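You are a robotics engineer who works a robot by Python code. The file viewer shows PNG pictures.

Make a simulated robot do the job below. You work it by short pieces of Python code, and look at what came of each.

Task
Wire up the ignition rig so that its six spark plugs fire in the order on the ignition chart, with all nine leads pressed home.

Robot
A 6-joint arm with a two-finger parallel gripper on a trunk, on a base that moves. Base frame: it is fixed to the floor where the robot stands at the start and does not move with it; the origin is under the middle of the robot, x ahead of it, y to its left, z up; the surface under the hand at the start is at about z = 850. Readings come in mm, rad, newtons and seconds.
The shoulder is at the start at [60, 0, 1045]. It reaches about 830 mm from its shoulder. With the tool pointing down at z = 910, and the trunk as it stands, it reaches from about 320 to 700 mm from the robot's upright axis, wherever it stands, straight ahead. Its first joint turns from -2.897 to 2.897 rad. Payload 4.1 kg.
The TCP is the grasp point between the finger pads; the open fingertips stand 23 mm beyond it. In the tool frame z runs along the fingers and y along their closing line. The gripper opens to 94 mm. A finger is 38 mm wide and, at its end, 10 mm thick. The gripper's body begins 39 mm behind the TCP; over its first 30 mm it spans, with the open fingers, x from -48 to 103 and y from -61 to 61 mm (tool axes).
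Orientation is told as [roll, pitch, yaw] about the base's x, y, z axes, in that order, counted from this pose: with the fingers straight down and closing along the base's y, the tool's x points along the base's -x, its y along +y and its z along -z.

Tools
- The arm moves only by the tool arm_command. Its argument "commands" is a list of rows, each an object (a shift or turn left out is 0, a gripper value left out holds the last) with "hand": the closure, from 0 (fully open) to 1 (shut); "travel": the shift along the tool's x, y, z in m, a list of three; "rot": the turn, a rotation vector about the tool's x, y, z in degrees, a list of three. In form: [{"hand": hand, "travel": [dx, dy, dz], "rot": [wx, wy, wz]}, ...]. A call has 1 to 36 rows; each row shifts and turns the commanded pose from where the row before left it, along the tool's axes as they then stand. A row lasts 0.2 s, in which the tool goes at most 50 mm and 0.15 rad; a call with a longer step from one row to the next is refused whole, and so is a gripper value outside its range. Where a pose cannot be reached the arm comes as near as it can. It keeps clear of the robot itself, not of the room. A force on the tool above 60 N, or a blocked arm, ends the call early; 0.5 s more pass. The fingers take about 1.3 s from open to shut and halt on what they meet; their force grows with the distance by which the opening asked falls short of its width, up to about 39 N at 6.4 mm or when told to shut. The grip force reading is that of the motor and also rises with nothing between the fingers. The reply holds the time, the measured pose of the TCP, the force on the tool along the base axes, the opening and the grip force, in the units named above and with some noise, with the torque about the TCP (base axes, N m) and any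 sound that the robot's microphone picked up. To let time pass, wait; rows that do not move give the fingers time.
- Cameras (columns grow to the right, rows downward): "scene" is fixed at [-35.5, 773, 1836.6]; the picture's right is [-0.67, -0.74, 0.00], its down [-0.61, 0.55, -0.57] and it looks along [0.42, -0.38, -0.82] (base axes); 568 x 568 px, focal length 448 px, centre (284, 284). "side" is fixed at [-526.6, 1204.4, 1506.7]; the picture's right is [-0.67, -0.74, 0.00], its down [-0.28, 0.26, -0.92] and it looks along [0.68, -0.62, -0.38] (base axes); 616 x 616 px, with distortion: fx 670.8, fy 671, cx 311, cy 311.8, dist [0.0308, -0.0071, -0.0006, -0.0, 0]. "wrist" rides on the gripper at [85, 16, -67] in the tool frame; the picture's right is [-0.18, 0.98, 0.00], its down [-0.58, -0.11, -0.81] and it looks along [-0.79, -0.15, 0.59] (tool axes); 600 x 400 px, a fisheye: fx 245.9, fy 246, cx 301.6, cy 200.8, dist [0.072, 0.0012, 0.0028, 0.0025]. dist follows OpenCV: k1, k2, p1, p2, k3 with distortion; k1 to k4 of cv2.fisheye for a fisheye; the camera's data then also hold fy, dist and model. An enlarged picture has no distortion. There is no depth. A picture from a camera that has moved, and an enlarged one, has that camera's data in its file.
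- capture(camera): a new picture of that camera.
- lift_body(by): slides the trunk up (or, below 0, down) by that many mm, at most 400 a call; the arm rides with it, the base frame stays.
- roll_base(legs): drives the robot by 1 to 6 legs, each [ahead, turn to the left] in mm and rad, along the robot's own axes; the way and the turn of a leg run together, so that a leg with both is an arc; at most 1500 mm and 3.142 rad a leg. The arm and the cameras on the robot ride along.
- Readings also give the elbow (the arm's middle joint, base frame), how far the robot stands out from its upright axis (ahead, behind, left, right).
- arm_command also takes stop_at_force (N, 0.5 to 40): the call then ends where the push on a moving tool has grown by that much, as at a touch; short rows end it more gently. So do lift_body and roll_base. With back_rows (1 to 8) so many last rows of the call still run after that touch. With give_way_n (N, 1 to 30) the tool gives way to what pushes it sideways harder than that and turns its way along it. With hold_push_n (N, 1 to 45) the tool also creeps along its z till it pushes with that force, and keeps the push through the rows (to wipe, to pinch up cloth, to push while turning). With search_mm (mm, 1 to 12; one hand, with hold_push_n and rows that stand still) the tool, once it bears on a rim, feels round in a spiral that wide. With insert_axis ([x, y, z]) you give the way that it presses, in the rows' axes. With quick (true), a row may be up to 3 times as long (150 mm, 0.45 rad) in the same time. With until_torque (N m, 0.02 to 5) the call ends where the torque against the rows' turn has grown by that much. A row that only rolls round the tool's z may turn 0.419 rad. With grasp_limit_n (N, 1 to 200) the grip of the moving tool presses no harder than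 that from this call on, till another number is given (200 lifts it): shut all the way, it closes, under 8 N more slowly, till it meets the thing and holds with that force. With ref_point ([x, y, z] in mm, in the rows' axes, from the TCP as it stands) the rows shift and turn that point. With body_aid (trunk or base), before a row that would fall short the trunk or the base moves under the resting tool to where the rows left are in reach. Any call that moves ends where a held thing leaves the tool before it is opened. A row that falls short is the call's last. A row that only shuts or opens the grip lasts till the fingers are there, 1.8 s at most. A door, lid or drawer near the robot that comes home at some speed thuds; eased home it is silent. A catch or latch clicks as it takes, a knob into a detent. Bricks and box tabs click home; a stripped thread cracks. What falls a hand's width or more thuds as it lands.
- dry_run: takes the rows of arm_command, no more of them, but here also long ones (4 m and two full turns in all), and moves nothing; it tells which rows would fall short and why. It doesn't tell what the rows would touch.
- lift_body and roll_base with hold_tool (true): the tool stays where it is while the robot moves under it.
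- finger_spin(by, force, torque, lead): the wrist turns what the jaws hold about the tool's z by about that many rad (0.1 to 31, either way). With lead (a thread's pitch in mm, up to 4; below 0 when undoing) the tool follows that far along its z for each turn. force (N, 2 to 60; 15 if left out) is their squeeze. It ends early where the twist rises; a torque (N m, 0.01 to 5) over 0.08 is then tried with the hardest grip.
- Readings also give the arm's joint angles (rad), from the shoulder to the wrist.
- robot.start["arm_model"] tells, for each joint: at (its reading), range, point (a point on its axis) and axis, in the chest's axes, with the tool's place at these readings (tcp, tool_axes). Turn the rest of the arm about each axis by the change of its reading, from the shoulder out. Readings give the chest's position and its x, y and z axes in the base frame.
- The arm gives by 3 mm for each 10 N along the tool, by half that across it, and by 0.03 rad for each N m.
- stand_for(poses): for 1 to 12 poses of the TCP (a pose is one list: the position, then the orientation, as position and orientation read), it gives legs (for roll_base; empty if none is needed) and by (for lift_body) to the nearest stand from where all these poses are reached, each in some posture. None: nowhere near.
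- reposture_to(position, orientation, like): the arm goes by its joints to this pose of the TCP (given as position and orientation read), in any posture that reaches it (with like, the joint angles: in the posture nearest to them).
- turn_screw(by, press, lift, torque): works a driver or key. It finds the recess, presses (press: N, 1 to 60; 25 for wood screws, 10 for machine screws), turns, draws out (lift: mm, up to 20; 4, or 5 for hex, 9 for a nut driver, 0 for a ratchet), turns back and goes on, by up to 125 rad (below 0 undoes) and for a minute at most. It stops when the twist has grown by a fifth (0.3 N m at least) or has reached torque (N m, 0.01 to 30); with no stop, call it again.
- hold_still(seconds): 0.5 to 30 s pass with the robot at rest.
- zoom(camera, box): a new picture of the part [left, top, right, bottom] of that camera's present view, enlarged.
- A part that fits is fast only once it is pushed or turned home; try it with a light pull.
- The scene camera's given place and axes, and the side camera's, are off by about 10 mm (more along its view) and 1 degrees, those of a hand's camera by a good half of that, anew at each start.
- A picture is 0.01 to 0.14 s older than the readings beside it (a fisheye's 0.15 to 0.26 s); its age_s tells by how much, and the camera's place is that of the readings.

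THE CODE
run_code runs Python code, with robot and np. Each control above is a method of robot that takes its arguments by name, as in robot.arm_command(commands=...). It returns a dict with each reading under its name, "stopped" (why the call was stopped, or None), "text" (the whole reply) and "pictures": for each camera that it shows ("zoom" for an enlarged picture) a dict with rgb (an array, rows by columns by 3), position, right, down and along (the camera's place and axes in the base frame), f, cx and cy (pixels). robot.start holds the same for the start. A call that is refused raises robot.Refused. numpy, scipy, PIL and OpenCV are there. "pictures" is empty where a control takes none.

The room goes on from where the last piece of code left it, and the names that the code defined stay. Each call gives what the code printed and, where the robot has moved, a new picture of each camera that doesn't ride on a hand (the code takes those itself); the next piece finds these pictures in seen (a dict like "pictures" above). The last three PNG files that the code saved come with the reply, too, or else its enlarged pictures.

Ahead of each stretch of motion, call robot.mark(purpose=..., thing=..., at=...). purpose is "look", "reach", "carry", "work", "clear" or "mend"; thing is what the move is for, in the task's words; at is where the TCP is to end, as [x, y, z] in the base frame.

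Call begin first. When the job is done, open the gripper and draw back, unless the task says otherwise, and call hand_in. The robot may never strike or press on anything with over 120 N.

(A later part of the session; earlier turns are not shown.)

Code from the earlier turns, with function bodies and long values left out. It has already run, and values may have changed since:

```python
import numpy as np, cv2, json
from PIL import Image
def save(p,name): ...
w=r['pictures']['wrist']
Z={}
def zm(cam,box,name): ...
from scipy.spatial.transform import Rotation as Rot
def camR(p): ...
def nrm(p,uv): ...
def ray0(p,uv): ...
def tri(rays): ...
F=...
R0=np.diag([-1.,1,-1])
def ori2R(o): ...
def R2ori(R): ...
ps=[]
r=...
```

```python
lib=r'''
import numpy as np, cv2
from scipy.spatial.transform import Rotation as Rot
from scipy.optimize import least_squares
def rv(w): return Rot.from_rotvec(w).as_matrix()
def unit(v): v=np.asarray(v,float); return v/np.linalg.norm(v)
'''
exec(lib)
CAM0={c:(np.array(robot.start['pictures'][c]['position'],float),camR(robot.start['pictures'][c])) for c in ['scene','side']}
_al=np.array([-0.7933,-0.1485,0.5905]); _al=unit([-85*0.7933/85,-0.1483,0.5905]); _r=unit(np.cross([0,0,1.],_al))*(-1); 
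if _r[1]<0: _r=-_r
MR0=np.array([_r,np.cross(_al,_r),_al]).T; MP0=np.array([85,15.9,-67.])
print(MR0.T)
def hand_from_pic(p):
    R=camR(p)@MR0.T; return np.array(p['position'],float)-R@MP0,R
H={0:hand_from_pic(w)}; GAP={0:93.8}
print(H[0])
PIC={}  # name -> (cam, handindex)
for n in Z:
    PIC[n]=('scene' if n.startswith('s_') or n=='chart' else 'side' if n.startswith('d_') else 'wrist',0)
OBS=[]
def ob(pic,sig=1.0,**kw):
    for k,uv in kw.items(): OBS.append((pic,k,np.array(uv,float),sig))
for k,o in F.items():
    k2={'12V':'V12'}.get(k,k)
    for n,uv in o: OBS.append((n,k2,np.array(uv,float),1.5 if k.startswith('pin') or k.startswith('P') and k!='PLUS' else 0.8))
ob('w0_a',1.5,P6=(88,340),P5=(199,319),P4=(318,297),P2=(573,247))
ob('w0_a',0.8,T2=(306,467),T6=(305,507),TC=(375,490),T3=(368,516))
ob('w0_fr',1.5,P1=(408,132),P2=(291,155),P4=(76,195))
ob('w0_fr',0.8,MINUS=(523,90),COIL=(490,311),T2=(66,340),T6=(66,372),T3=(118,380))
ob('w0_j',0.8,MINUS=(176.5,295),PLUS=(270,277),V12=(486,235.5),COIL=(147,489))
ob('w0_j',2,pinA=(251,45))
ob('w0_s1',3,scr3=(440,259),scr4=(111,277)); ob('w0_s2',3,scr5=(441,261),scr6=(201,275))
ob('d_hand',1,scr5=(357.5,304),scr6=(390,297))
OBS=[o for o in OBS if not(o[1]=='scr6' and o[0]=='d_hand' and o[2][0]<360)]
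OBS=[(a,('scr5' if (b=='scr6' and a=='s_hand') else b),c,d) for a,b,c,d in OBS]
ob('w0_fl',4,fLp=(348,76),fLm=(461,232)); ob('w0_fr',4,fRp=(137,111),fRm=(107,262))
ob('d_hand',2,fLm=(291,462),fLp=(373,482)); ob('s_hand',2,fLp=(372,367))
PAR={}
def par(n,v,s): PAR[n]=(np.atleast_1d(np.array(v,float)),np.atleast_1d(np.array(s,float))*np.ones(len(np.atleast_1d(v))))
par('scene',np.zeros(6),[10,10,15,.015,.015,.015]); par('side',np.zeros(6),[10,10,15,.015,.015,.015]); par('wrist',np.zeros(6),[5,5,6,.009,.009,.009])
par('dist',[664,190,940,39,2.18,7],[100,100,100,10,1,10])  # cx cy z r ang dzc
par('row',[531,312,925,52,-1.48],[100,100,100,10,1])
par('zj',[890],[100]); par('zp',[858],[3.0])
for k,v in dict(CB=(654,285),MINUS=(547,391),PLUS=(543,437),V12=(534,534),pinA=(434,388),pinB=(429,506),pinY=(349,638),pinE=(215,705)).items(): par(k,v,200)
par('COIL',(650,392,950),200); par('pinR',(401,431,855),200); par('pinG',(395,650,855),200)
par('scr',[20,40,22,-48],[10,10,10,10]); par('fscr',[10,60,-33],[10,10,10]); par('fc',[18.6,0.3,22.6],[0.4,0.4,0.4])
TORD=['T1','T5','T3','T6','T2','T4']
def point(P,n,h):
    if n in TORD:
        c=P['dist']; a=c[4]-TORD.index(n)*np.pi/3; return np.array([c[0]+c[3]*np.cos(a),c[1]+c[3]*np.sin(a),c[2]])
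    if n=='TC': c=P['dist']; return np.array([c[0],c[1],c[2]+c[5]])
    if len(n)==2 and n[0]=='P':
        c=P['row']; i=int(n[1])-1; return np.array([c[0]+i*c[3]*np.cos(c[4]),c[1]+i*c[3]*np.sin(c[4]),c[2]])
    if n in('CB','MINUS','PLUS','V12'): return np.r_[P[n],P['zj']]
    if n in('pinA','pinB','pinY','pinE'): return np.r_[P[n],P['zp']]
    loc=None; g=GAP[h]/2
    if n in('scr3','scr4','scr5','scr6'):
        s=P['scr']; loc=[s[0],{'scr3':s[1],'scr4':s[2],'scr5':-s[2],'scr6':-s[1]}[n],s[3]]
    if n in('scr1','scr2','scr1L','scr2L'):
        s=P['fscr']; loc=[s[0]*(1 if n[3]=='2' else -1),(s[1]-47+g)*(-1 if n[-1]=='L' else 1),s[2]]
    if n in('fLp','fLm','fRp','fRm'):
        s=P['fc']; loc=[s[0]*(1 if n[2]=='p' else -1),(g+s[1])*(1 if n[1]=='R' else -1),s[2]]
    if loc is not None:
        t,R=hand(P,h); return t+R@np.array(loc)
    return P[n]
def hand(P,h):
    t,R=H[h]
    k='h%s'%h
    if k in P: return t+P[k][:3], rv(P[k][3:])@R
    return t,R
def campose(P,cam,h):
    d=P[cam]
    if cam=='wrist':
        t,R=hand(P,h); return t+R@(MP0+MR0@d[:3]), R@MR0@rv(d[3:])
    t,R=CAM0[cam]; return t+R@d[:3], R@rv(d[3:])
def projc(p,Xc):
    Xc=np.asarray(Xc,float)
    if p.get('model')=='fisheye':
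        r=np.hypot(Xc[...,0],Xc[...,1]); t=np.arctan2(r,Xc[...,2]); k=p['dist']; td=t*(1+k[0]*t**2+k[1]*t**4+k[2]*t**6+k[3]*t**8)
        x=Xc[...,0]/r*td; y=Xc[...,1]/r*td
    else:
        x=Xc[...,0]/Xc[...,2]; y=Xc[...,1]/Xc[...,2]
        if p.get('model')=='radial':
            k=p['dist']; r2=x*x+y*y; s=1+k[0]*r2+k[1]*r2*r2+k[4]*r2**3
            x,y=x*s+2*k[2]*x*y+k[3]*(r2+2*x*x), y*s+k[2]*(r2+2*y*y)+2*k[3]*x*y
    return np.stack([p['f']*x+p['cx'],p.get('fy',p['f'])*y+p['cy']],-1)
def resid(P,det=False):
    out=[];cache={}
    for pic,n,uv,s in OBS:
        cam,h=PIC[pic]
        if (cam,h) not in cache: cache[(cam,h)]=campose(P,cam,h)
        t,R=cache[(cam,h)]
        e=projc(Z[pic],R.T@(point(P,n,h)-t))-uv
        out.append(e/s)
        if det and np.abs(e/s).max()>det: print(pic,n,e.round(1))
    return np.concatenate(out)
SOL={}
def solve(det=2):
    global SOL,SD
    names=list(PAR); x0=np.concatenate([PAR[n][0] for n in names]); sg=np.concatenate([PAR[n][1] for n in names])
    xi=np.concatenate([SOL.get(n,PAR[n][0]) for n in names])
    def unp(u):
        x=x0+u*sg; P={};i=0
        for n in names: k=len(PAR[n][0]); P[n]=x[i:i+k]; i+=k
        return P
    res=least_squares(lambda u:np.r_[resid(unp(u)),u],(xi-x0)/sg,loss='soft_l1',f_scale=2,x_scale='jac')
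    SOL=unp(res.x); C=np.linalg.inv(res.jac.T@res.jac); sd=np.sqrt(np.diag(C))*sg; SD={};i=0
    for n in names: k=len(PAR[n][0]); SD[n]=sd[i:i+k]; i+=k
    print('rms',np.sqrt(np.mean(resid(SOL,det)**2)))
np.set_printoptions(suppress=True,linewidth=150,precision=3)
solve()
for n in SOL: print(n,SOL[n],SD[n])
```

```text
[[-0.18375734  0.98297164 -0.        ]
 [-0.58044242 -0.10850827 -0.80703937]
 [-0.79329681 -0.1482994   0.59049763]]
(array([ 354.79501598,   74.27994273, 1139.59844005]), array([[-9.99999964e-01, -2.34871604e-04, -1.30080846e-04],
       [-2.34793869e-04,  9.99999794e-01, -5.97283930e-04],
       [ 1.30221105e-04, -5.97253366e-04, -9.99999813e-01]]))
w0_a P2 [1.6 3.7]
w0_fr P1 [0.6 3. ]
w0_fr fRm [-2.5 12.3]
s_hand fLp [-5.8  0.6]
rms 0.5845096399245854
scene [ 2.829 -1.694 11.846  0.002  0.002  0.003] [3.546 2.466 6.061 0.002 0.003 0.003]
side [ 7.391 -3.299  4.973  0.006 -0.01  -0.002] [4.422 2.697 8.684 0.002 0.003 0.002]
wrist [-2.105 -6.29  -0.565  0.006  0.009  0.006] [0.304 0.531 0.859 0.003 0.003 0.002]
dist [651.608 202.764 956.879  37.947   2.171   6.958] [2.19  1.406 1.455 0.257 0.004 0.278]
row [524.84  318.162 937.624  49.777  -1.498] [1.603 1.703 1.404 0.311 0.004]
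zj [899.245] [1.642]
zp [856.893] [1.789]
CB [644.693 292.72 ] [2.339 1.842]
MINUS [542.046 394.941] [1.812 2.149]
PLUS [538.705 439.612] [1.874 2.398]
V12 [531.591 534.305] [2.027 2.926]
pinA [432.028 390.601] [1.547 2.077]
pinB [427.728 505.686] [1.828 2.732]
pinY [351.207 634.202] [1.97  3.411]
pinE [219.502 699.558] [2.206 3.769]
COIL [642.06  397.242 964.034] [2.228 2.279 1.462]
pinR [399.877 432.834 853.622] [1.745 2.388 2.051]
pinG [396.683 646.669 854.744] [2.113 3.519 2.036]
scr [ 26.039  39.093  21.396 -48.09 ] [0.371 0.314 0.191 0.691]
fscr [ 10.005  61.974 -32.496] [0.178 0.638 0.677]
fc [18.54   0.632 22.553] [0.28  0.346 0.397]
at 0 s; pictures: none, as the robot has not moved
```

```python
def cp(pic):
    cam,h=PIC[pic]; return campose(SOL,cam,h)
def ray(pic,uv):
    t,R=cp(pic); return t,R@nrm(Z[pic],uv)
def onz(pic,uv,z):
    o,d=ray(pic,uv); return o+d*(z-o[2])/d[2]
def T(*a):
    X,e=tri([ray(n,uv) for n,uv in a]); return X
def proj(pic,X):
    t,R=cp(pic); return projc(Z[pic],(np.asarray(X,float)-t)@R)
def big(pic,box,s=4,name='c.png'):
    im=Image.fromarray(Z[pic]['rgb'].astype(np.uint8)).crop(box); im=im.resize((im.width*s,im.height*s),Image.BICUBIC); a=np.array(im)
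    a=(255*(a/255.)**0.7).astype(np.uint8)
    for x in range((box[0]//20+1)*20,box[2],20):
        cv2.line(a,(int((x-box[0]+.5)*s),0),(int((x-box[0]+.5)*s),8),(255,255,0),1); cv2.putText(a,str(x),(int((x-box[0])*s)-10,20),0,0.35,(255,255,0))
    for y in range((box[1]//20+1)*20,box[3],20):
        cv2.line(a,(0,int((y-box[1]+.5)*s)),(8,int((y-box[1]+.5)*s)),(255,255,0),1); cv2.putText(a,str(y),(10,int((y-box[1])*s)+4),0,0.35,(255,255,0))
    save(a,name)
zj=SOL['zj'][0]
print('12V top corners',[onz('s_coil',uv,zj).round(1) for uv in [(96,490),(162,436),(214,479),(149,535)]])
print('plus top corners',[onz('s_coil',uv,zj).round(1) for uv in [(271,347),(331,301),(386,339),(326,389)]])
print('minus top',[onz('s_coil',uv,zj).round(1) for uv in [(350,285),(408,239),(461,277),(404,324)]])
print('CB top',[onz('s_dist',uv,zj).round(1) for uv in [(105,359),(158,317),(208,351),(155,395)]])
print('12V bottom front',T(('s_coil',(221,531)),('d_coil',(214,548))))
print('plus bottom',T(('s_coil',(328,436)),('d_coil',(347,490))))
print('row corner top',T(('s_plugs',(73,499)),('d_plugs',(82,408))),T(('s_plugs',(12,455)),('d_plugs',(12,379))),T(('s_plugs',(511,134)),('d_plugs',(593,192))),'bottom',T(('s_plugs',(76,549)),('d_plugs',(82,499))))
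print('board corners',T(('s_e4',(447,82)),('d_e4',(484,127))),T(('s_dist',(415,63)),('d_dist',(439,240))),T(('s_e1',(143,128)),('d_e1',(117,126))),T(('s_all',(187,281)),('d_all',(205,324))))
print('table corners',[onz('s_all',uv,849).round(0) for uv in [(15,250),(344,17),(552,148),(228,485)]])
big('s_e3',(180,10,440,230),3,'a.png'); big('s_e3',(40,0,170,120),6,'b.png'); big('w0_c',(180,260,440,380),3,'c.png')
```

```text
12V top corners [array([540.1, 552.9, 899.2]), array([543.2, 517.7, 899.2]), array([512.2, 514.3, 899.2]), array([508.6, 549.4, 899.2])]
plus top corners [array([548.5, 457.4, 899.2]), array([550.3, 424. , 899.2]), array([519.2, 419. , 899.2]), array([516.3, 453.4, 899.2])]
minus top [array([551.4, 412.8, 899.2]), array([553.8, 379. , 899.2]), array([522.8, 375. , 899.2]), array([520.1, 408.6, 899.2])]
CB top [array([653.2, 311.1, 899.2]), array([656.8, 276.7, 899.2]), array([625.3, 273. , 899.2]), array([621.2, 307.8, 899.2])]
12V bottom front [510.605 517.8   863.794]
plus bottom [519.006 455.077 861.545]
row corner top [504.553 340.071 898.186] [539.373 344.848 899.707] [526.887  44.454 899.035] bottom [504.4   340.444 861.382]
board corners [689.889 601.027 860.742] [733.057  43.711 859.318] [514.025  29.573 861.277] [484.504 579.027 851.093]
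table corners [array([735., 765., 849.]), array([792., -77., 849.]), array([ 248., -111.,  849.]), array([189., 725., 849.])]
at 0 s; pictures: a.png, b.png, c.png
```

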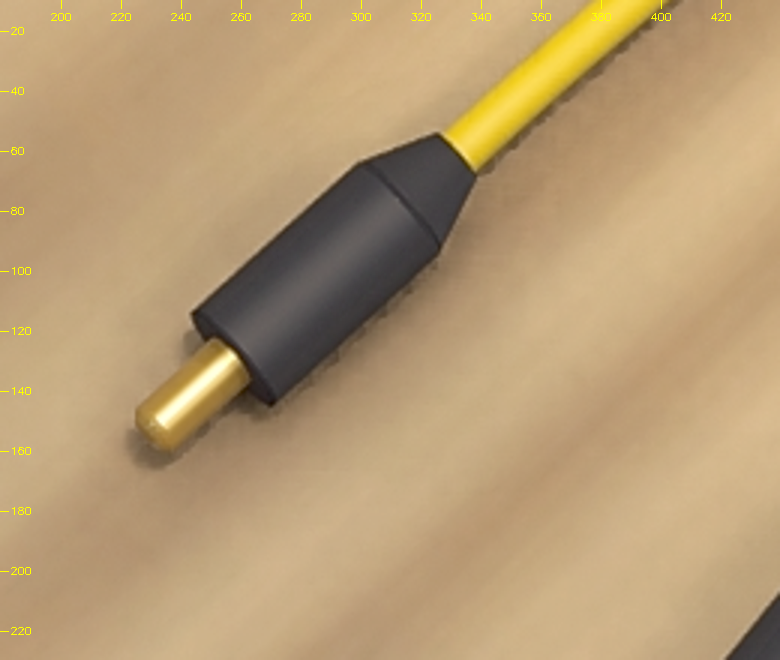

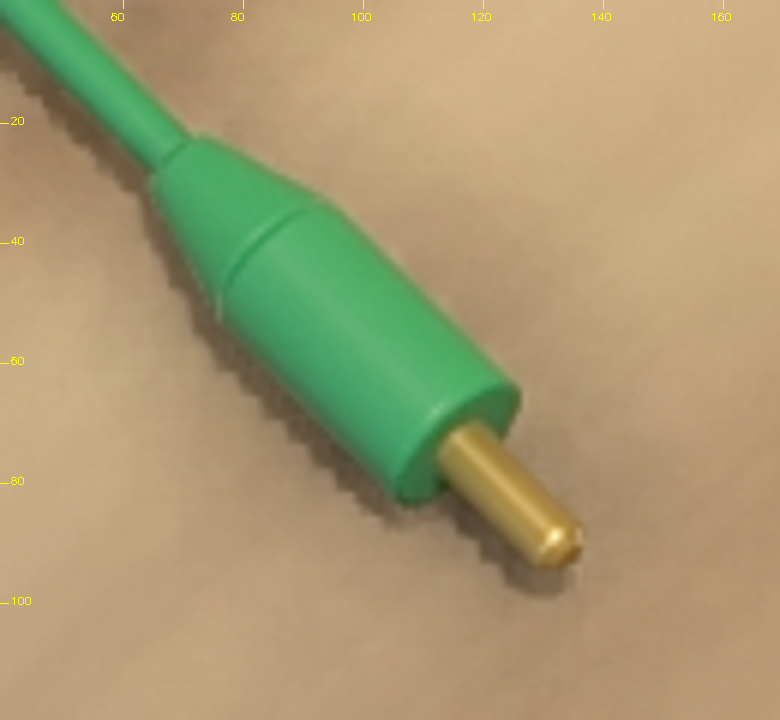

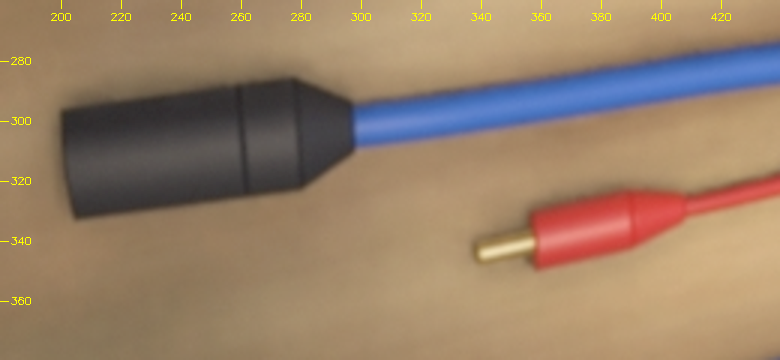

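```python
def dims(pic,z,pts):
    P=[onz(pic,uv,z) for uv in pts]; print([p.round(1) for p in P]); print('  seg',[round(np.linalg.norm(P[i+1]-P[i]),1) for i in range(len(P)-1)])
def wid(pic,z,a,b):
    c=onz(pic,(np.array(a)+b)/2,z); o,d=ray(pic,a); o,d2=ray(pic,b); print('  width',np.linalg.norm(c-o)*np.linalg.norm(d-d2))
print('boot B'); dims('w0_c',859,[(202.5,314),(261,306.5),(279,304),(298,301.5)]); wid('w0_c',859,(200,296),(205,332)); wid('w0_c',853,(320,291),(321.5,306))
print('red'); dims('w0_c',854.5,[(337.5,344),(357.5,340),(390,332.5),(408.5,328.5)]); wid('w0_c',854.5,(356.5,330.5),(358.5,349))
print('yellow'); dims('w0_c',857.5,[(444,236),(477,227),(540,210),(561,203)]);
print('yellow s'); dims('s_e3',857.5,[(229,154.5),(257,129),(313.5,78),(332,61)]); wid('s_e3',857.5,(244,114),(270,144.5)); wid('s_e3',857.5,(237,134),(249,149))
print('green s'); dims('s_e3',854.5,[(134,92),(116,73.5),(85,42),(69.5,26)]); wid('s_e3',854.5,(125.5,63.5),(106.5,83))
print('boot C'); dims('s_e3',859,[(408,284),(482,192),(499,171)]); wid('s_e3',859,(390,269),(426,298))
# tower, plug
wid('d_dist',950,(234,215),(287,215)); wid('d_plugs',925,(77,320),(105,320)); wid('d_plugs',935,(83,283),(99,283)); wid('d_dist',920,(146,240),(428,240)); wid('d_coil',960,(238,110),(293,110)); wid('d_coil',920,(197,230),(347,230))
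def zat(pic,uv,xy):
    o,d=ray(pic,uv); t=np.dot(np.array(xy)-o[:2],d[:2])/np.dot(d[:2],d[:2]); return o[2]+t*d[2]
P1=point(SOL,'P1',0); T1=point(SOL,'T1',0); TC=point(SOL,'TC',0)
print('plug1 z: top, ceramic top, ceramic base, hex base',[round(zat('d_plugs',(91,v),P1[:2]),1) for v in (275,293,352,372)])
print('tower base',zat('d_dist',(261,235),T1[:2]),'cap top',zat('d_dist',(287,209),TC[:2]),'cap bottom',zat('d_dist',(287,281),TC[:2]))
print('coil tower base',zat('d_coil',(266,134),SOL['COIL'][:2]),zat('d_coil',(270,172),SOL['COIL'][:2]))
for n in TORD+['TC','P1','P2','P3','P4','P5','P6','CB','MINUS','PLUS','V12','COIL']: print(n,point(SOL,n,0).round(1))
LE={'A':[(294,233),(312,217),(345,186),(380,152),(426,101),(441,87)],'B':[(243,275),(266,261),(315,232),(372,190),(421,156),(442,145)],'R':[(288,262),(302,249),(345,208),(391,166),(403,157)],
'Y':[(209,358),(233,337),(300,281),(381,203),(399,185)],'C':[(251,390),(272,363),(340,282),(400,209),(413,189)],'D':[(336,317),(357,294),(420,236),(486,169),(497,154)],
'E':[(228,454),(251,428),(330,347),(409,271),(427,250)],'F':[(46,243),(62,262),(130,331),(203,404),(226,428)],'G':[(72,227),(84,241),(127,283),(171,328),(186,343)]}
for k,v in LE.items():
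    P=np.array([onz('s_all',uv,855) for uv in v]); print(k,P[0].round(0),P[-1].round(0),'len',np.linalg.norm(np.diff(P,axis=0),axis=1).sum().round(0))
```

```text
boot B
[array([391.9,  49. , 859. ]), array([394.1,  80.8, 859. ]), array([394.7,  90.4, 859. ]), array([395.4, 100.6, 859. ])]
  seg [np.float64(31.8), np.float64(9.7), np.float64(10.2)]
  width 16.601043118634994
  width 6.903386983284652
red
[array([422.9, 120.8, 854.5]), array([422.8, 132.1, 854.5]), array([422.2, 150.2, 854.5]), array([422. , 160.4, 854.5])]
  seg [np.float64(11.3), np.float64(18.1), np.float64(10.2)]
  width 9.293993785870628
yellow
[array([380.4, 174.8, 857.5]), array([379.6, 190.5, 857.5]), array([378.2, 219.5, 857.5]), array([377.2, 228.8, 857.5])]
  seg [np.float64(15.6), np.float64(29.0), np.float64(9.4)]
yellow s
[array([351. , 634.8, 857.5]), array([351.9, 620.9, 857.5]), array([353.7, 592.4, 857.5]), array([354.4, 582.9, 857.5])]
  seg [np.float64(13.9), np.float64(28.5), np.float64(9.6)]
  width 15.110304544759503
  width 7.2175467764282715
green s
[array([396.5, 646.3, 854.5]), array([407.3, 647.1, 854.5]), array([425.9, 648.4, 854.5]), array([435.4, 649. , 854.5])]
  seg [np.float64(10.8), np.float64(18.7), np.float64(9.5)]
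  width 10.032435655095108
boot C
[array([267.1, 616.2, 859. ]), array([275.5, 573.8, 859. ]), array([277.5, 563.9, 859. ])]
  seg [np.float64(43.1), np.float64(10.1)]
  width 16.777552080514994
  width 21.07118324030895
  width 10.314054851509546
  width 5.920878142847943
  width 116.17515330160658
  width 20.33950389461905
  width 55.343497123768536
plug1 z: top, ceramic top, ceramic base, hex base [np.float64(938.6), np.float64(931.4), np.float64(907.6), np.float64(899.4)]
tower base 938.9651072929139 cap top 936.3612534523014 cap bottom 904.7341262430541
coil tower base 945.4278175473737 929.9007476059604
T1 [630.2 234.1 956.9]
T5 [668.  237.  956.9]
T3 [689.4 205.7 956.9]
T6 [673.1 171.5 956.9]
T2 [635.2 168.5 956.9]
T4 [613.8 199.8 956.9]
TC [651.6 202.8 963.8]
P1 [524.8 318.2 937.6]
P2 [528.5 268.5 937.6]
P3 [532.1 218.9 937.6]
P4 [535.7 169.2 937.6]
P5 [539.4 119.6 937.6]
P6 [543.   69.9 937.6]
CB [644.7 292.7 899.2]
MINUS [542.  394.9 899.2]
PLUS [538.7 439.6 899.2]
V12 [531.6 534.3 899.2]
COIL [642.1 397.2 964. ]
A [434. 387. 855.] [496. -69. 855.] len 461.0
B [430. 505. 855.] [393.  45. 855.] len 461.0
R [398. 432. 855.] [423. 122. 855.] len 311.0
Y [352. 634. 855.] [383. 175. 855.] len 460.0
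C [269. 617. 855.] [359. 163. 855.] len 463.0
D [270. 441. 855.] [308. -16. 855.] len 459.0
E [220. 700. 855.] [255. 240. 855.] len 461.0
F [707. 718. 855.] [250. 680. 855.] len 458.0
G [706. 668. 855.] [396. 646. 855.] len 311.0
at 0 s; pictures: none, as the robot has not moved
```

```python
def zz(cam,box,name,h=0):
    p=zm(cam,box,name); PIC[name]=(cam,h); return p
zz('scene',[320,260,568,568],'s_base'); zz('side',[330,300,616,616],'d_base'); zz('side',[380,80,540,240],'d_wr')
```

```text
at 0 s; pictures: s_base.png, d_base.png, d_wr.png
```

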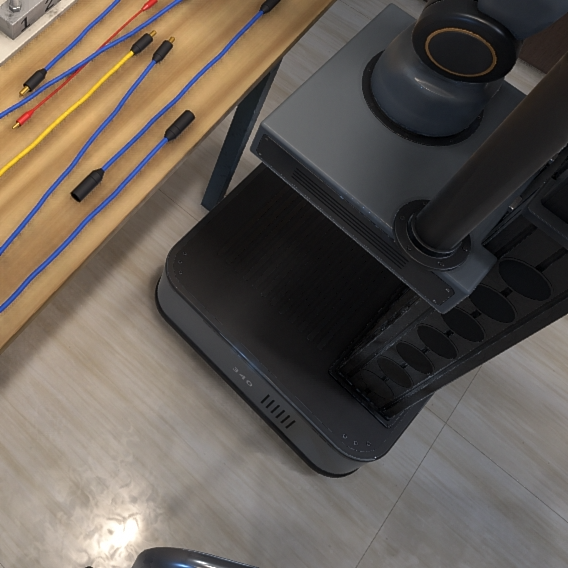

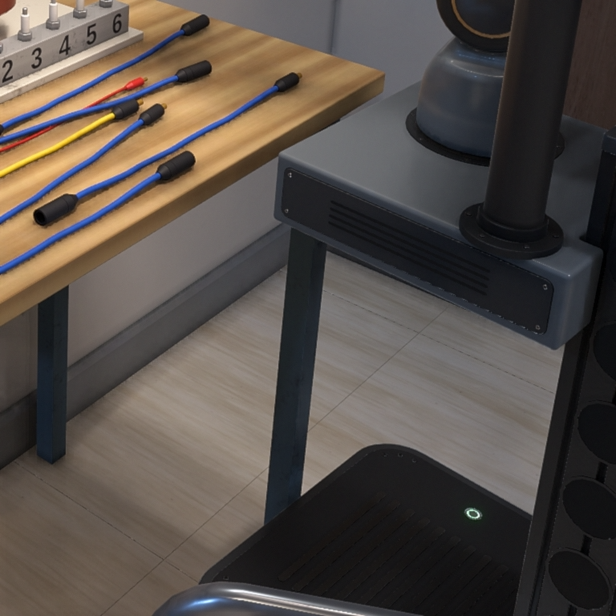

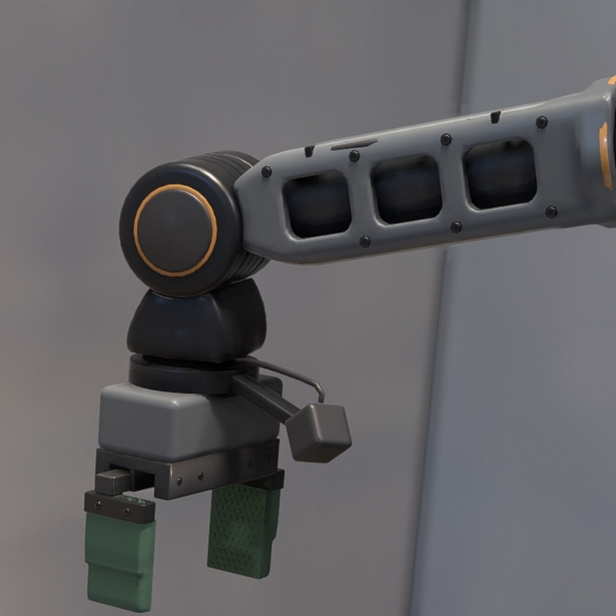

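```python
print('platform FL top',T(('s_base',(259,124)),('d_base',(279,153))),'FL bottom',T(('s_base',(250,150)),('d_base',(275,219))),'RL bottom',T(('s_base',(444,314)),('d_base',(557,349))))
print('platform FR',onz('s_base',(392,3),835))
print('mast',T(('s_base',(435,232)),('d_base',(512,224))))
print('base',[onz('s_base',uv,0).round(0) for uv in [(157,305),(165,325),(320,473),(340,477)]],[onz('s_base',uv,200).round(0) for uv in [(168,255),(166,275),(350,455),(375,460),(430,398)]])
print('leg RF',onz('s_base',(207,208),0),'leg LF',onz('s_all',(255,535),0))
print('thing',T(('s_base',(165,551)),('d_base',(215,592))))
print('table thickness',zat('d_all',(240,480),onz('d_all',(240,463),850)[:2]), onz('d_all',(240,463),850))
def boxpts(x,y,z): return np.array([[a,b,c] for a in x for b in y for c in z],float)
EDG=[(0,1),(2,3),(4,5),(6,7),(0,2),(1,3),(4,6),(5,7),(0,4),(1,5),(2,6),(3,7)]
def draw_segs(pic,segs,img=None,col=(0,255,255),s=1):
    a=np.ascontiguousarray(Z[pic]['rgb'].astype(np.uint8)).copy() if img is None else img
    for p,q in segs:
        u=proj(pic,np.linspace(p,q,6))
        if np.isfinite(u).all() and np.abs(u).max()<1e4: cv2.polylines(a,[np.round(((u+.5)*s-.5)*16).astype(np.int32)],False,col,1,cv2.LINE_AA,4)
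    return a
def circ(c,ax,r,n=24):
    ax=unit(ax); e1=unit(np.cross(ax,[0.3,0.5,0.81])); e2=np.cross(ax,e1); P=[np.array(c)+r*(np.cos(a)*e1+np.sin(a)*e2) for a in np.linspace(0,2*np.pi,n+1)]
    return list(zip(P[:-1],P[1:]))
def hand_boxes(gap):
    g=gap/2; B=[]
    for s in(1,-1):
        B+=[((-19,19),sorted((s*g,s*(g+10))),(0,23)),((-19,19),sorted((s*g,s*(g+13))),(-27,0)),((-20,20),sorted((s*(g+1),s*(g+15))),(-38,-27))]
    B+=[((-26,26),(-48,48),(-58,-39)),((-26,26),(-48,48),(-90,-58))]
    return B
t,R=hand(SOL,0); segs=[]
for b in hand_boxes(93.8):
    P=boxpts(*b)@R.T+t; segs+=[(P[i],P[j]) for i,j in EDG]
for z,r in[(-90,38),(-104,38),(-107,40)]: segs+=circ(t+R@[0,0,z],R[:,2],r)
for y in(-38,38): segs+=circ(t+R@[0,0,-177]+y*np.array([-0.2459,0.9693,0]),[-0.2459,0.9693,0],39)
P=(boxpts((-14,14),(-14,14),(-30,0))@MR0.T+MP0)@R.T+t; segs+=[(P[i],P[j]) for i,j in EDG]
save(draw_segs('d_wr',segs),'a.png'); save(draw_segs('d_hand',segs),'b.png'); save(draw_segs('s_hand',segs),'c.png')
```

```text
platform FL top [176.678 195.411 876.985] FL bottom [176.602 190.679 797.906] RL bottom [-131.077  191.388  802.094]
platform FR [ 186.168 -142.341  835.   ]
mast [-60.561 161.586 886.038]
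base [array([228., 196.,   0.]), array([186., 215.,   0.]), array([-218.,  199.,    0.]), array([-249.,  176.,    0.])] [array([255., 168., 200.]), array([229., 201., 200.]), array([-216.,  198.,  200.]), array([-250.,  172.,  200.]), array([-258.,    9.,  200.])]
leg RF [306.928 -59.111  -0.   ] leg LF [241.718 711.229   0.   ]
thing [-82.133 616.389 773.561]
table thickness 826.2038668423421 [187.179 725.958 850.   ]
at 0 s; pictures: a.png, b.png, c.png
```

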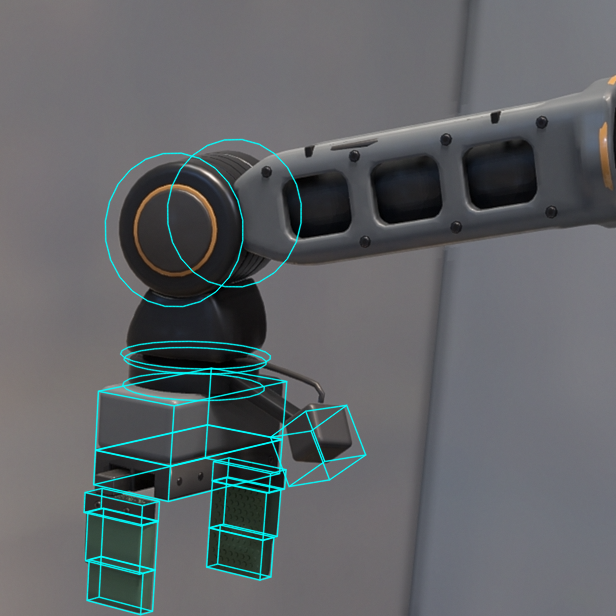

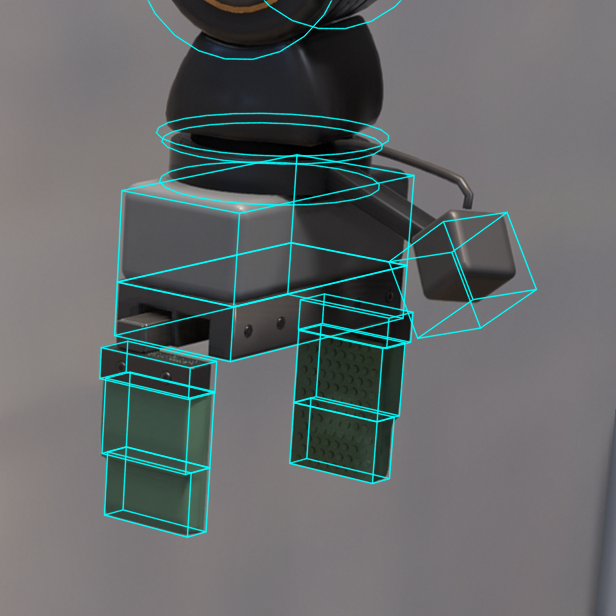

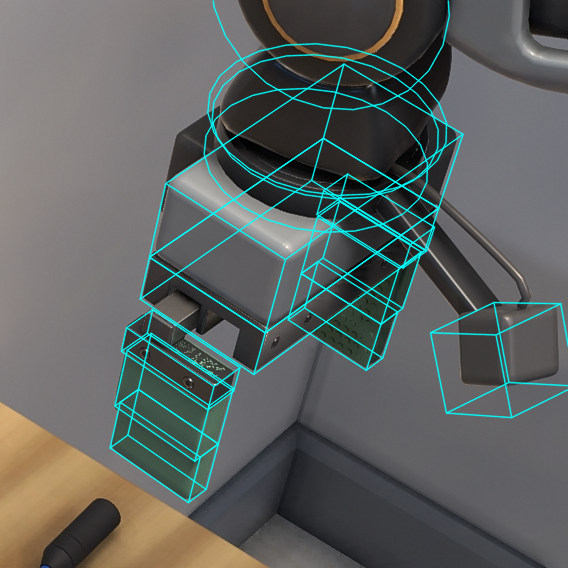

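```python
def on_tool_plane(pic,uv,ax,val):
    t,R=hand(SOL,PIC[pic][1]); o,d=ray(pic,uv); o=R.T@(o-t); d=R.T@d; return o+d*(val-o[ax])/d[ax]
print([on_tool_plane('s_hand',uv,0,-48).round(1) for uv in[(177,135),(218,108),(162,208)]])
print([on_tool_plane('s_hand',uv,1,48).round(1) for uv in[(177,135),(162,208)]])
print('cam', [ (hand(SOL,0)[1].T@(T(('s_hand',a),('d_hand',b))-hand(SOL,0)[0])).round(1) for a,b in [((460,315),(413,242)),((464,383),(426,297)),((503,385),(476,301)),((557,374),(515,272)),((555,306),(503,213)),((505,313),(452,212))]])
print('cam centre',MP0+MR0@SOL['wrist'][:3])
zz('side',[360,540,616,616],'d_thing'); zz('scene',[290,480,460,568],'s_thing')
r=robot.dry_run(commands=[{"travel":[0,0,0.05]}]); print(r)
```

```text
[array([-48. ,  13.1, -78.7]), array([-48. ,  -9.2, -78.6]), array([-48. ,  12.3, -46. ])]
[array([ -25.6,   48. , -110.1]), array([-25.1,  48. , -79.9])]
cam [array([ 78.9,  21.2, -84.6]), array([ 92.4,  30.3, -69.7]), array([101.5,  17.7, -67.5]), array([114.9,  14.3, -79.2]), array([102.9,   6.9, -95.8]), array([ 94.6,  23.4, -97.2])]
cam centre [ 89.486  14.597 -62.258]
{'stopped': None, 'text': 'every row is in reach', 'every row is in reach': '', 'pictures': {}}
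at 0 s; pictures: scene, side, d_thing.png, s_thing.png
```

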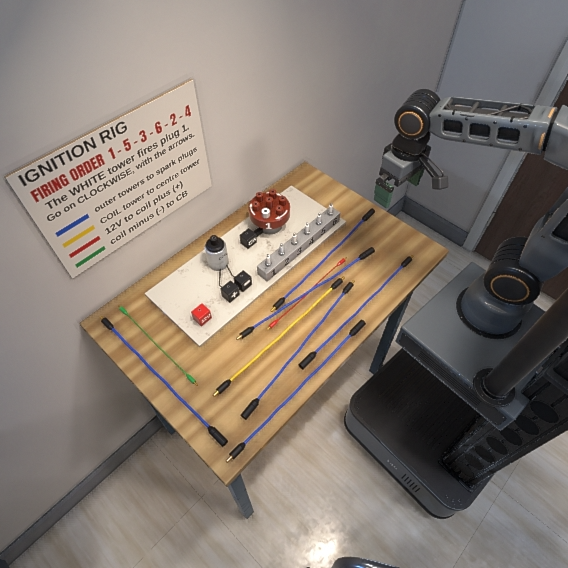

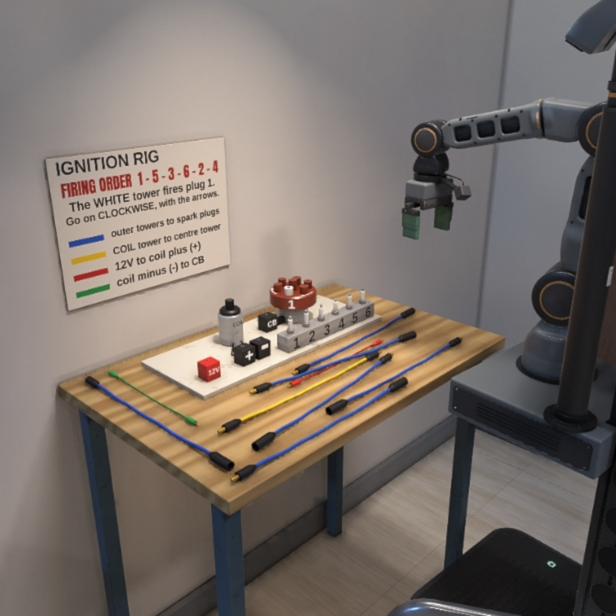

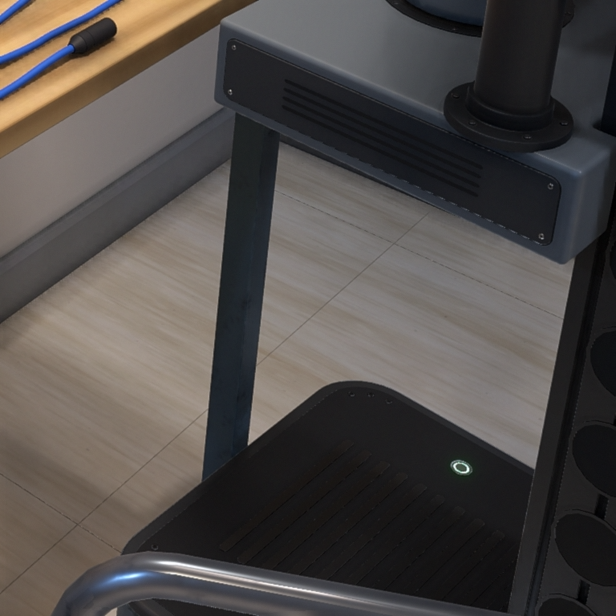

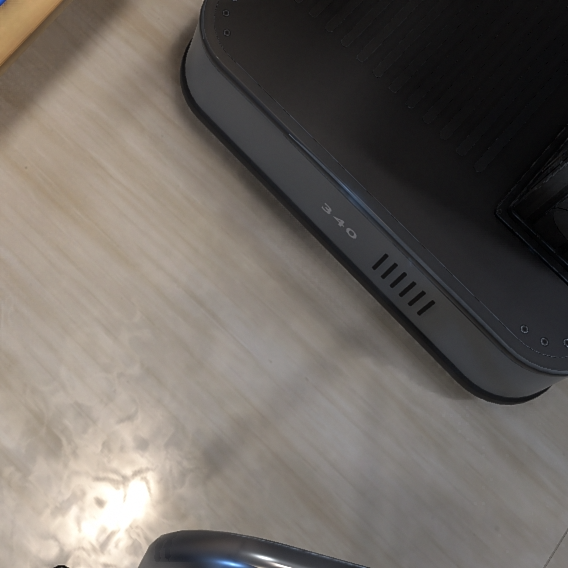

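```python
from scipy.spatial import ConvexHull
from scipy.ndimage import map_coordinates, gaussian_filter
KIND={'boot':dict(r=8.5,L=42,parts=[('dark',[(0,8.5),(-42,8.5),(-52,4.6)])],tip=0),
      'ht':dict(r=7.5,L=29,parts=[('dark',[(0,7.5),(-29,7.5),(-39,4.5)]),('gold',[(0,3.5),(13.5,3.5),(15,2.0)])],tip=15),
      'lt':dict(r=5,L=18.5,parts=[('col',[(0,5),(-18.5,5),(-28.5,2.5)]),('gold',[(0,2),(10,2),(11,1.0)])],tip=11)}
def perp(a):
    e1=np.cross(a,[0,0,1.]) if abs(a[2])<0.9 else np.cross(a,[1.,0,0]); e1=unit(e1); return e1,np.cross(a,e1)
def hullpts(pic,S,a,prof,step=3):
    e1,e2=perp(a); an=np.linspace(0,2*np.pi,48,endpoint=False)
    L=np.concatenate([np.c_[np.full(48,s),r*np.cos(an),r*np.sin(an)] for s,r in prof]); B=np.array([a,e1,e2])
    U=proj(pic,S+L@B); v=ConvexHull(U).vertices; Uv=U[v]; Lv=L[v]
    d=np.linalg.norm(np.roll(Uv,-1,0)-Uv,axis=1); cs=np.r_[0,np.cumsum(d)]
    q=np.arange(0,cs[-1],step); i=np.searchsorted(cs,q,side='right')-1; f=((q-cs[i])/d[i])[:,None]; j=(i+1)%len(v)
    tg=(Uv[j]-Uv[i])/d[i][:,None]
    return (Lv[i]*(1-f)+Lv[j]*f)@B, np.c_[tg[:,1],-tg[:,0]], Uv, (Lv[i]*(1-f)+Lv[j]*f)[:,0]
def hand_occl(pic,X,margin=0.7):
    h=PIC[pic][1]; t,R=hand(SOL,h); o=(cp(pic)[0]-t)@R; P=(X-t)@R; D=P-o; occ=np.zeros(len(X),bool)
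    bs=hand_boxes(max(GAP[h],0))+[((-48,-26),(-14,14),(-80,-42)),((-40,40),(-40,40),(-215,-90))]
    for b in bs:
        lo=np.array([b[0][0],b[1][0],b[2][0]])-margin; hi=np.array([b[0][1],b[1][1],b[2][1]])+margin
        t1=(lo-o)/D; t2=(hi-o)/D; tn=np.minimum(t1,t2).max(1); tf=np.maximum(t1,t2).min(1)
        occ|=(tn<tf)&(tn<1.0)&(tf>0)
    return occ
def edges(pic,kind,S,a,rng,parts=None,smin=-99):
    img=Z[pic].setdefault('sm',None)
    if img is None: img=Z[pic]['sm']=gaussian_filter(np.sqrt(Z[pic]['rgb'].astype(np.float32)/255)*255,(0.8,0.8,0))
    out=[]; hs=[hullpts(pic,S,a,pr) for _,pr in KIND[kind]['parts']]
    for k,((typ,pr),(D,N,Uv,ss)) in enumerate(zip(KIND[kind]['parts'],hs)):
        if parts is not None and k not in parts: continue
        U=proj(pic,S+D); ok=~hand_occl(pic,S+D)&(ss>smin)
        if k==0: ok&=ss>pr[-1][0]+0.3
        for k2,h2 in enumerate(hs):
            if k2!=k:
                c=h2[2].astype(np.float32); ok&=np.array([cv2.pointPolygonTest(c,(float(u[0]),float(u[1])),True)<-1.5 for u in U])
        hh,ww=img.shape[:2]; ok&=(U[:,0]>rng+3)&(U[:,1]>rng+3)&(U[:,0]<ww-rng-3)&(U[:,1]<hh-rng-3)
        if not ok.any(): continue
        D,N,U=D[ok],N[ok],U[ok]; q=np.arange(-rng-1,rng+1.01,0.25); Q=U[:,None]+N[:,None]*q[None,:,None]
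        C=np.stack([map_coordinates(img[...,c],[Q[...,1],Q[...,0]],order=1) for c in range(3)],-1)
        G=C[:,8:]-C[:,:-8]; qq=q[4:-4]
        g=np.linalg.norm(G,axis=-1)
        if typ=='dark': g=g*(G.sum(-1)>-5)
        g=g*np.exp(-0.35*(qq/rng)**2); i=g.argmax(1); m=g.max(1)
        for d,n,u,ii,mm in zip(D,N,U,i,m):
            if mm>10 and 0<ii<len(qq)-1: out.append((d,n,u+n*qq[ii],min(mm/30,1)))
    return out
def fitconn(pics,kind,S,a,z=None,rngs=(10,6,4,3,2,2),parts=None,prior=None,smin=-99,quiet=False,aprior=0.3):
    S=np.array(S,float); a=unit(a); S0=S.copy(); a0=a.copy()
    for rng in rngs:
        E={p:edges(p,kind,S,a,rng,parts,smin) for p in pics}; E={p:[np.array(c) for c in zip(*e)] for p,e in E.items() if e}
        e1,e2=perp(a)
        def un(x): 
            Rr=rv(x[3]*e1+x[4]*e2); return S+x[:3],Rr
        def f(x):
            S2,Rr=un(x); r=[((proj(p,S2+D@Rr.T)-U)*N).sum(1)*W for p,(D,N,U,W) in E.items()]; a2=Rr@a
            r.append((S2-S0)/10); r.append((a2-a0)/aprior)
            if z is not None: r.append(np.tile([(S2[2]-z)*3,a2[2]*60],6))
            if prior is not None: r.append(prior(S2,a2))
            return np.concatenate(r)
        res=least_squares(f,np.zeros(5),loss='cauchy',f_scale=max(0.7,rng/3),x_scale=[1,1,1,.03,.03]); S,Rr=un(res.x); a=Rr@a
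    n=sum(len(e[0]) for e in E.values())
    if not quiet: print(kind,'S',S.round(1),'a',a.round(3),'az %.1f'%np.degrees(np.arctan2(a[1],a[0])),'n',n,'med',np.median(np.abs(res.fun[:n])).round(2))
    return S,a
def overlay(pic,conns=(),pts=(),half=None,centre=None,size=420,gamma=0.7,segs=()):
    im=Z[pic]['rgb'].astype(np.uint8)
    if centre is None: x0=y0=0; s=size/im.shape[0]; a=cv2.resize(im,None,fx=s,fy=s,interpolation=cv2.INTER_CUBIC)
    else:
        c=proj(pic,centre); dist=(np.asarray(centre)-cp(pic)[0])@cp(pic)[1][:,2]; hp=half*Z[pic]['f']/dist; s=size/(2*hp); x0,y0=c-hp
        a=cv2.warpAffine(im,np.array([[s,0,-x0*s],[0,s,-y0*s]]),(size,size),flags=cv2.INTER_CUBIC)
    a=(255*(a/255.)**gamma).astype(np.uint8); tr=lambda U:np.round((U-[x0,y0])*s*16).astype(np.int32)
    for kind,S,ax in conns:
        for _,pr in KIND[kind]['parts']:
            D,N,Uv,ss=hullpts(pic,S,ax,pr,step=5/s*1.5)
            for u in tr(proj(pic,S+D)): cv2.circle(a,tuple(int(v) for v in u),10,(0,255,255),-1,cv2.LINE_AA,4)
    for X in pts: cv2.circle(a,tuple(int(v) for v in tr(proj(pic,X))),24,(255,0,255),-1,cv2.LINE_AA,4)
    for p,q in segs: cv2.polylines(a,[tr(proj(pic,np.linspace(p,q,4)))],False,(255,255,0),1,cv2.LINE_AA,4)
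    return a
def guess(pic,kind,uv_front,uv_cone,z=None):
    z=850+KIND[kind]['r'] if z is None else z
    p=onz(pic,uv_front,z); q=onz(pic,uv_cone,z); a=unit(p-q); return p-a*KIND[kind]['tip'],a
CON={}
CON['Ab']=fitconn(['s_e1','d_e1','w0_c'],'boot',*guess('s_e1','boot',(305,62),(245,121)))
CON['Bb']=fitconn(['s_e1','d_e1','w0_c'],'boot',*guess('s_e1','boot',(305,296),(224,351)))
CON['Y1']=fitconn(['s_e3','d_e3'],'ht',*guess('s_e3','ht',(229,154),(332,61)))
CON['G1']=fitconn(['s_e3','d_e3'],'lt',*guess('s_e3','lt',(134,92),(69,26)))
def row(*ims): return np.concatenate(ims,1)
save(row(*[overlay(p,[('boot',*CON['Ab'])],centre=CON['Ab'][0]-20*CON['Ab'][1],half=40) for p in['s_e1','d_e1','w0_c']]),'a.png')
save(row(*[overlay(p,[(k,*CON[n])],centre=CON[n][0]-10*CON[n][1],half=30) for p,k,n in[('s_e3','ht','Y1'),('d_e3','ht','Y1'),('s_e3','lt','G1')]]),'b.png')
print('floor edge',[onz('s_thing',uv,0).round(0) for uv in[(0,567),(64,567),(200,567),(400,567),(567,567)]])
```

```text
boot S [492.6 -64.3 857.1] a [ 0.139 -0.99  -0.007] az -82.0 n 205 med 0.25
boot S [392.8  48.2 857.9] a [-0.094 -0.991  0.097] az -95.4 n 215 med 0.25
ht S [350.7 621.7 858.3] a [-0.109  0.994  0.029] az 96.3 n 178 med 0.46
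lt S [407.3 647.2 854.2] a [-0.998 -0.065  0.012] az -176.3 n 129 med 0.23
floor edge [array([ 17., 695.,   0.]), array([-27., 646.,   0.]), array([-121.,  542.,    0.]), array([-260.,  389.,    0.]), array([-375.,  261.,    0.])]
at 0 s; pictures: a.png, b.png
```

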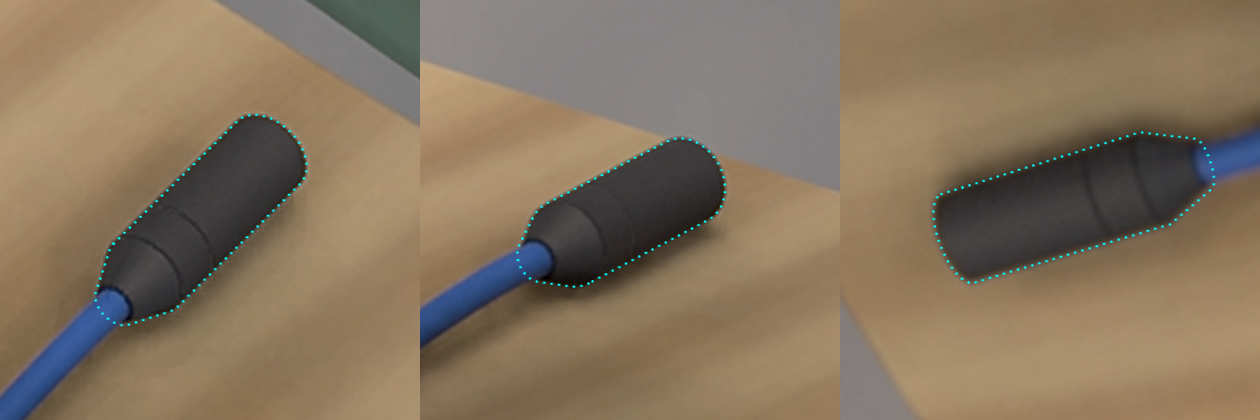

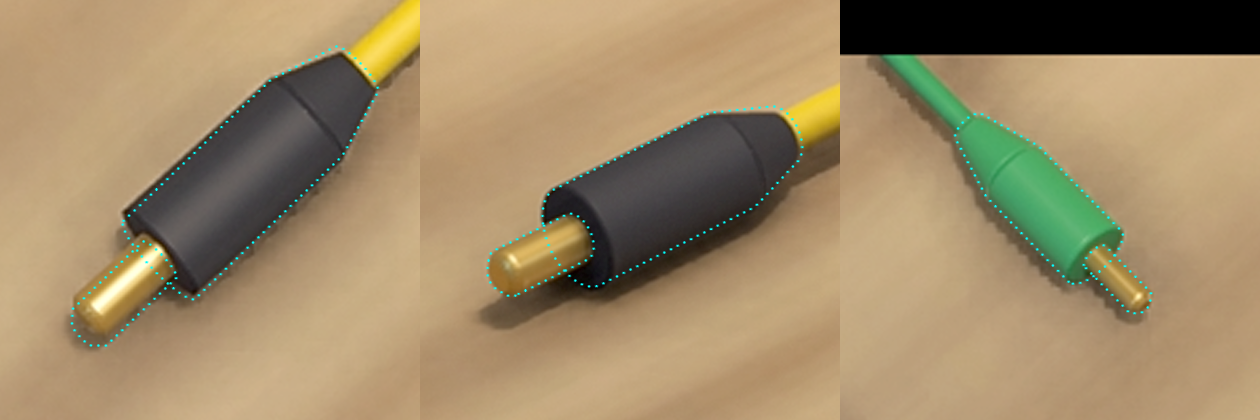

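```python
def featimg(pic):
    if 'ft' not in Z[pic]:
        im=gaussian_filter(Z[pic]['rgb'].astype(np.float32),(0.7,0.7,0)); s=im.sum(-1,keepdims=True)
        Z[pic]['ft']=np.concatenate([(im+12)/(s+36)*700,np.sqrt(s/765)*255*0.55],-1)
    return Z[pic]['ft']
def edges(pic,kind,S,a,rng,parts=None,smin=-99):
    img=featimg(pic)
    out=[]; hs=[hullpts(pic,S,a,pr) for _,pr in KIND[kind]['parts']]
    for k,((typ,pr),(D,N,Uv,ss)) in enumerate(zip(KIND[kind]['parts'],hs)):
        if parts is not None and k not in parts: continue
        U=proj(pic,S+D); ok=~hand_occl(pic,S+D)&(ss>smin)
        if k==0: ok&=ss>pr[-1][0]+0.3
        for k2,h2 in enumerate(hs):
            if k2!=k:
                c=h2[2].astype(np.float32); ok&=np.array([cv2.pointPolygonTest(c,(float(u[0]),float(u[1])),True)<-1.5 for u in U])
        hh,ww=img.shape[:2]; ok&=(U[:,0]>rng+3)&(U[:,1]>rng+3)&(U[:,0]<ww-rng-3)&(U[:,1]<hh-rng-3)
        if not ok.any(): continue
        D,N,U=D[ok],N[ok],U[ok]; q=np.arange(-rng-1,rng+1.01,0.25); Q=U[:,None]+N[:,None]*q[None,:,None]
        C=np.stack([map_coordinates(img[...,c],[Q[...,1],Q[...,0]],order=1) for c in range(4)],-1)
        G=C[:,8:]-C[:,:-8]; qq=q[4:-4]
        g=np.linalg.norm(G,axis=-1)
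        if typ=='dark': g=g*(G[...,3]>-3)
        if typ=='gold': g=g*((G[...,2]-G[...,0])>0)
        g=g*np.exp(-0.35*(qq/rng)**2); i=g.argmax(1); m=g.max(1)
        for d,n,u,ii,mm in zip(D,N,U,i,m):
            if mm>8 and 0<ii<len(qq)-1: out.append((d,n,u+n*qq[ii],min(mm/25,1)))
    return out
def zoom_at(cam,X,name,h,half=None):
    # enlarged picture centred on world point X
    p=robot.start['pictures'][cam]; t,R=campose(SOL,cam,h); u=projc(p,(np.asarray(X,float)-t)@R)
    hh,ww=p['rgb'].shape[:2]
    if half is None: half={'scene':47,'side':51,'wrist':60}[cam]
    u=np.clip(u,[half,half],[ww-half,hh-half])
    return zz(cam,[float(round(u[0]-half)),float(round(u[1]-half)),float(round(u[0]+half)),float(round(u[1]+half))],name,h)
KD={'Ab':('boot','A',-1),'Ap':('ht','A',0),'Bb':('boot','B',-1),'Bp':('ht','B',0),'R1':('lt','R',0),'R2':('lt','R',-1),'Y1':('ht','Y',0),'Y2':('ht','Y',-1),'Cb':('boot','C',0),'Cp':('ht','C',-1),
'Db':('boot','D',0),'Dp':('ht','D',-1),'Eb':('boot','E',-1),'Ep':('ht','E',0),'Fb':('boot','F',-1),'Fp':('ht','F',0),'G1':('lt','G',-1),'G2':('lt','G',0)}
ims=[]
for n,(k,l,e) in KD.items():
    S,a=guess('s_all',k,LE[l][e],LE[l][1 if e==0 else -2])
    for cam in('scene','side'): zoom_at(cam,S-15*a,cam+n,0)
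    S,a=fitconn(['scene'+n],k,S,a,z=849.5+KIND[k]['r'],rngs=(14,10,6,4),quiet=True)
    print(n,end=' '); CON[n]=fitconn(['scene'+n,'side'+n],k,S,a,rngs=(6,4,3,2,2))
    ims.append(row(*[overlay(c+n,[(k,*CON[n])],centre=CON[n][0]-15*CON[n][1],half=36,size=220) for c in('scene','side')]))
save(np.concatenate([row(*ims[i:i+3]) for i in range(0,18,3)],0),'a.png')
import os
for f in os.listdir('.'):
    if f.endswith('.png') and f!='a.png': os.remove(f)
def zm(cam,box,name):
    r=robot.zoom(camera=cam,box=box); p=r['pictures']['zoom']; Z[name]=p; return p
```

```text
Ab boot S [493.4 -64.  856.5] a [ 0.174 -0.984 -0.047] az -80.0 n 145 med 0.51
Ap ht S [433.6 377.1 857. ] a [-0.149  0.988  0.047] az 98.6 n 160 med 0.47
Bb boot S [393.4  49.1 856.9] a [-0.031 -0.999 -0.028] az -91.8 n 155 med 0.27
Bp ht S [427.3 492.  857.2] a [0.041 0.999 0.001] az 87.6 n 182 med 0.36
R1 lt S [400.8 422.5 854.1] a [-0.082  0.997  0.011] az 94.7 n 131 med 0.38
R2 lt S [423.4 131.9 853.9] a [ 0.049 -0.999 -0.016] az -87.2 n 107 med 0.46
Y1 ht S [351.9 620.5 857.1] a [-0.074  0.997  0.014] az 94.3 n 212 med 0.34
Y2 ht S [380.  191.2 857.2] a [ 0.096 -0.994 -0.045] az -84.5 n 151 med 0.26
Cb boot S [267.3 615.3 858.2] a [-0.218  0.976  0.028] az 102.6 n 232 med 0.43
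Cp ht S [353.4 179.2 856.7] a [ 0.218 -0.975 -0.033] az -77.4 n 145 med 0.33
Db boot S [269.3 440.3 858.3] a [-0.099  0.995  0.027] az 95.7 n 211 med 0.25
Dp ht S [303.7  -3.6 856.2] a [ 0.105 -0.994 -0.037] az -84.0 n 130 med 0.41
Eb boot S [253.9 243.  857.1] a [ 0.095 -0.995 -0.019] az -84.6 n 175 med 0.29
Ep ht S [220.3 686.2 857.3] a [-0.084  0.996  0.008] az 94.8 n 234 med 0.27
Fb boot S [250.1 679.9 858. ] a [-0.997 -0.078  0.018] az -175.5 n 240 med 0.26
Fp ht S [693.9 718.8 856.3] a [ 0.997  0.064 -0.031] az 3.7 n 156 med 0.25
G1 lt S [407.4 647.2 854.4] a [-0.998 -0.066  0.016] az -176.2 n 134 med 0.24
G2 lt S [698.6 668.9 853.8] a [ 0.998  0.066 -0.023] az 3.8 n 110 med 0.24
at 0 s; pictures: a.png
```

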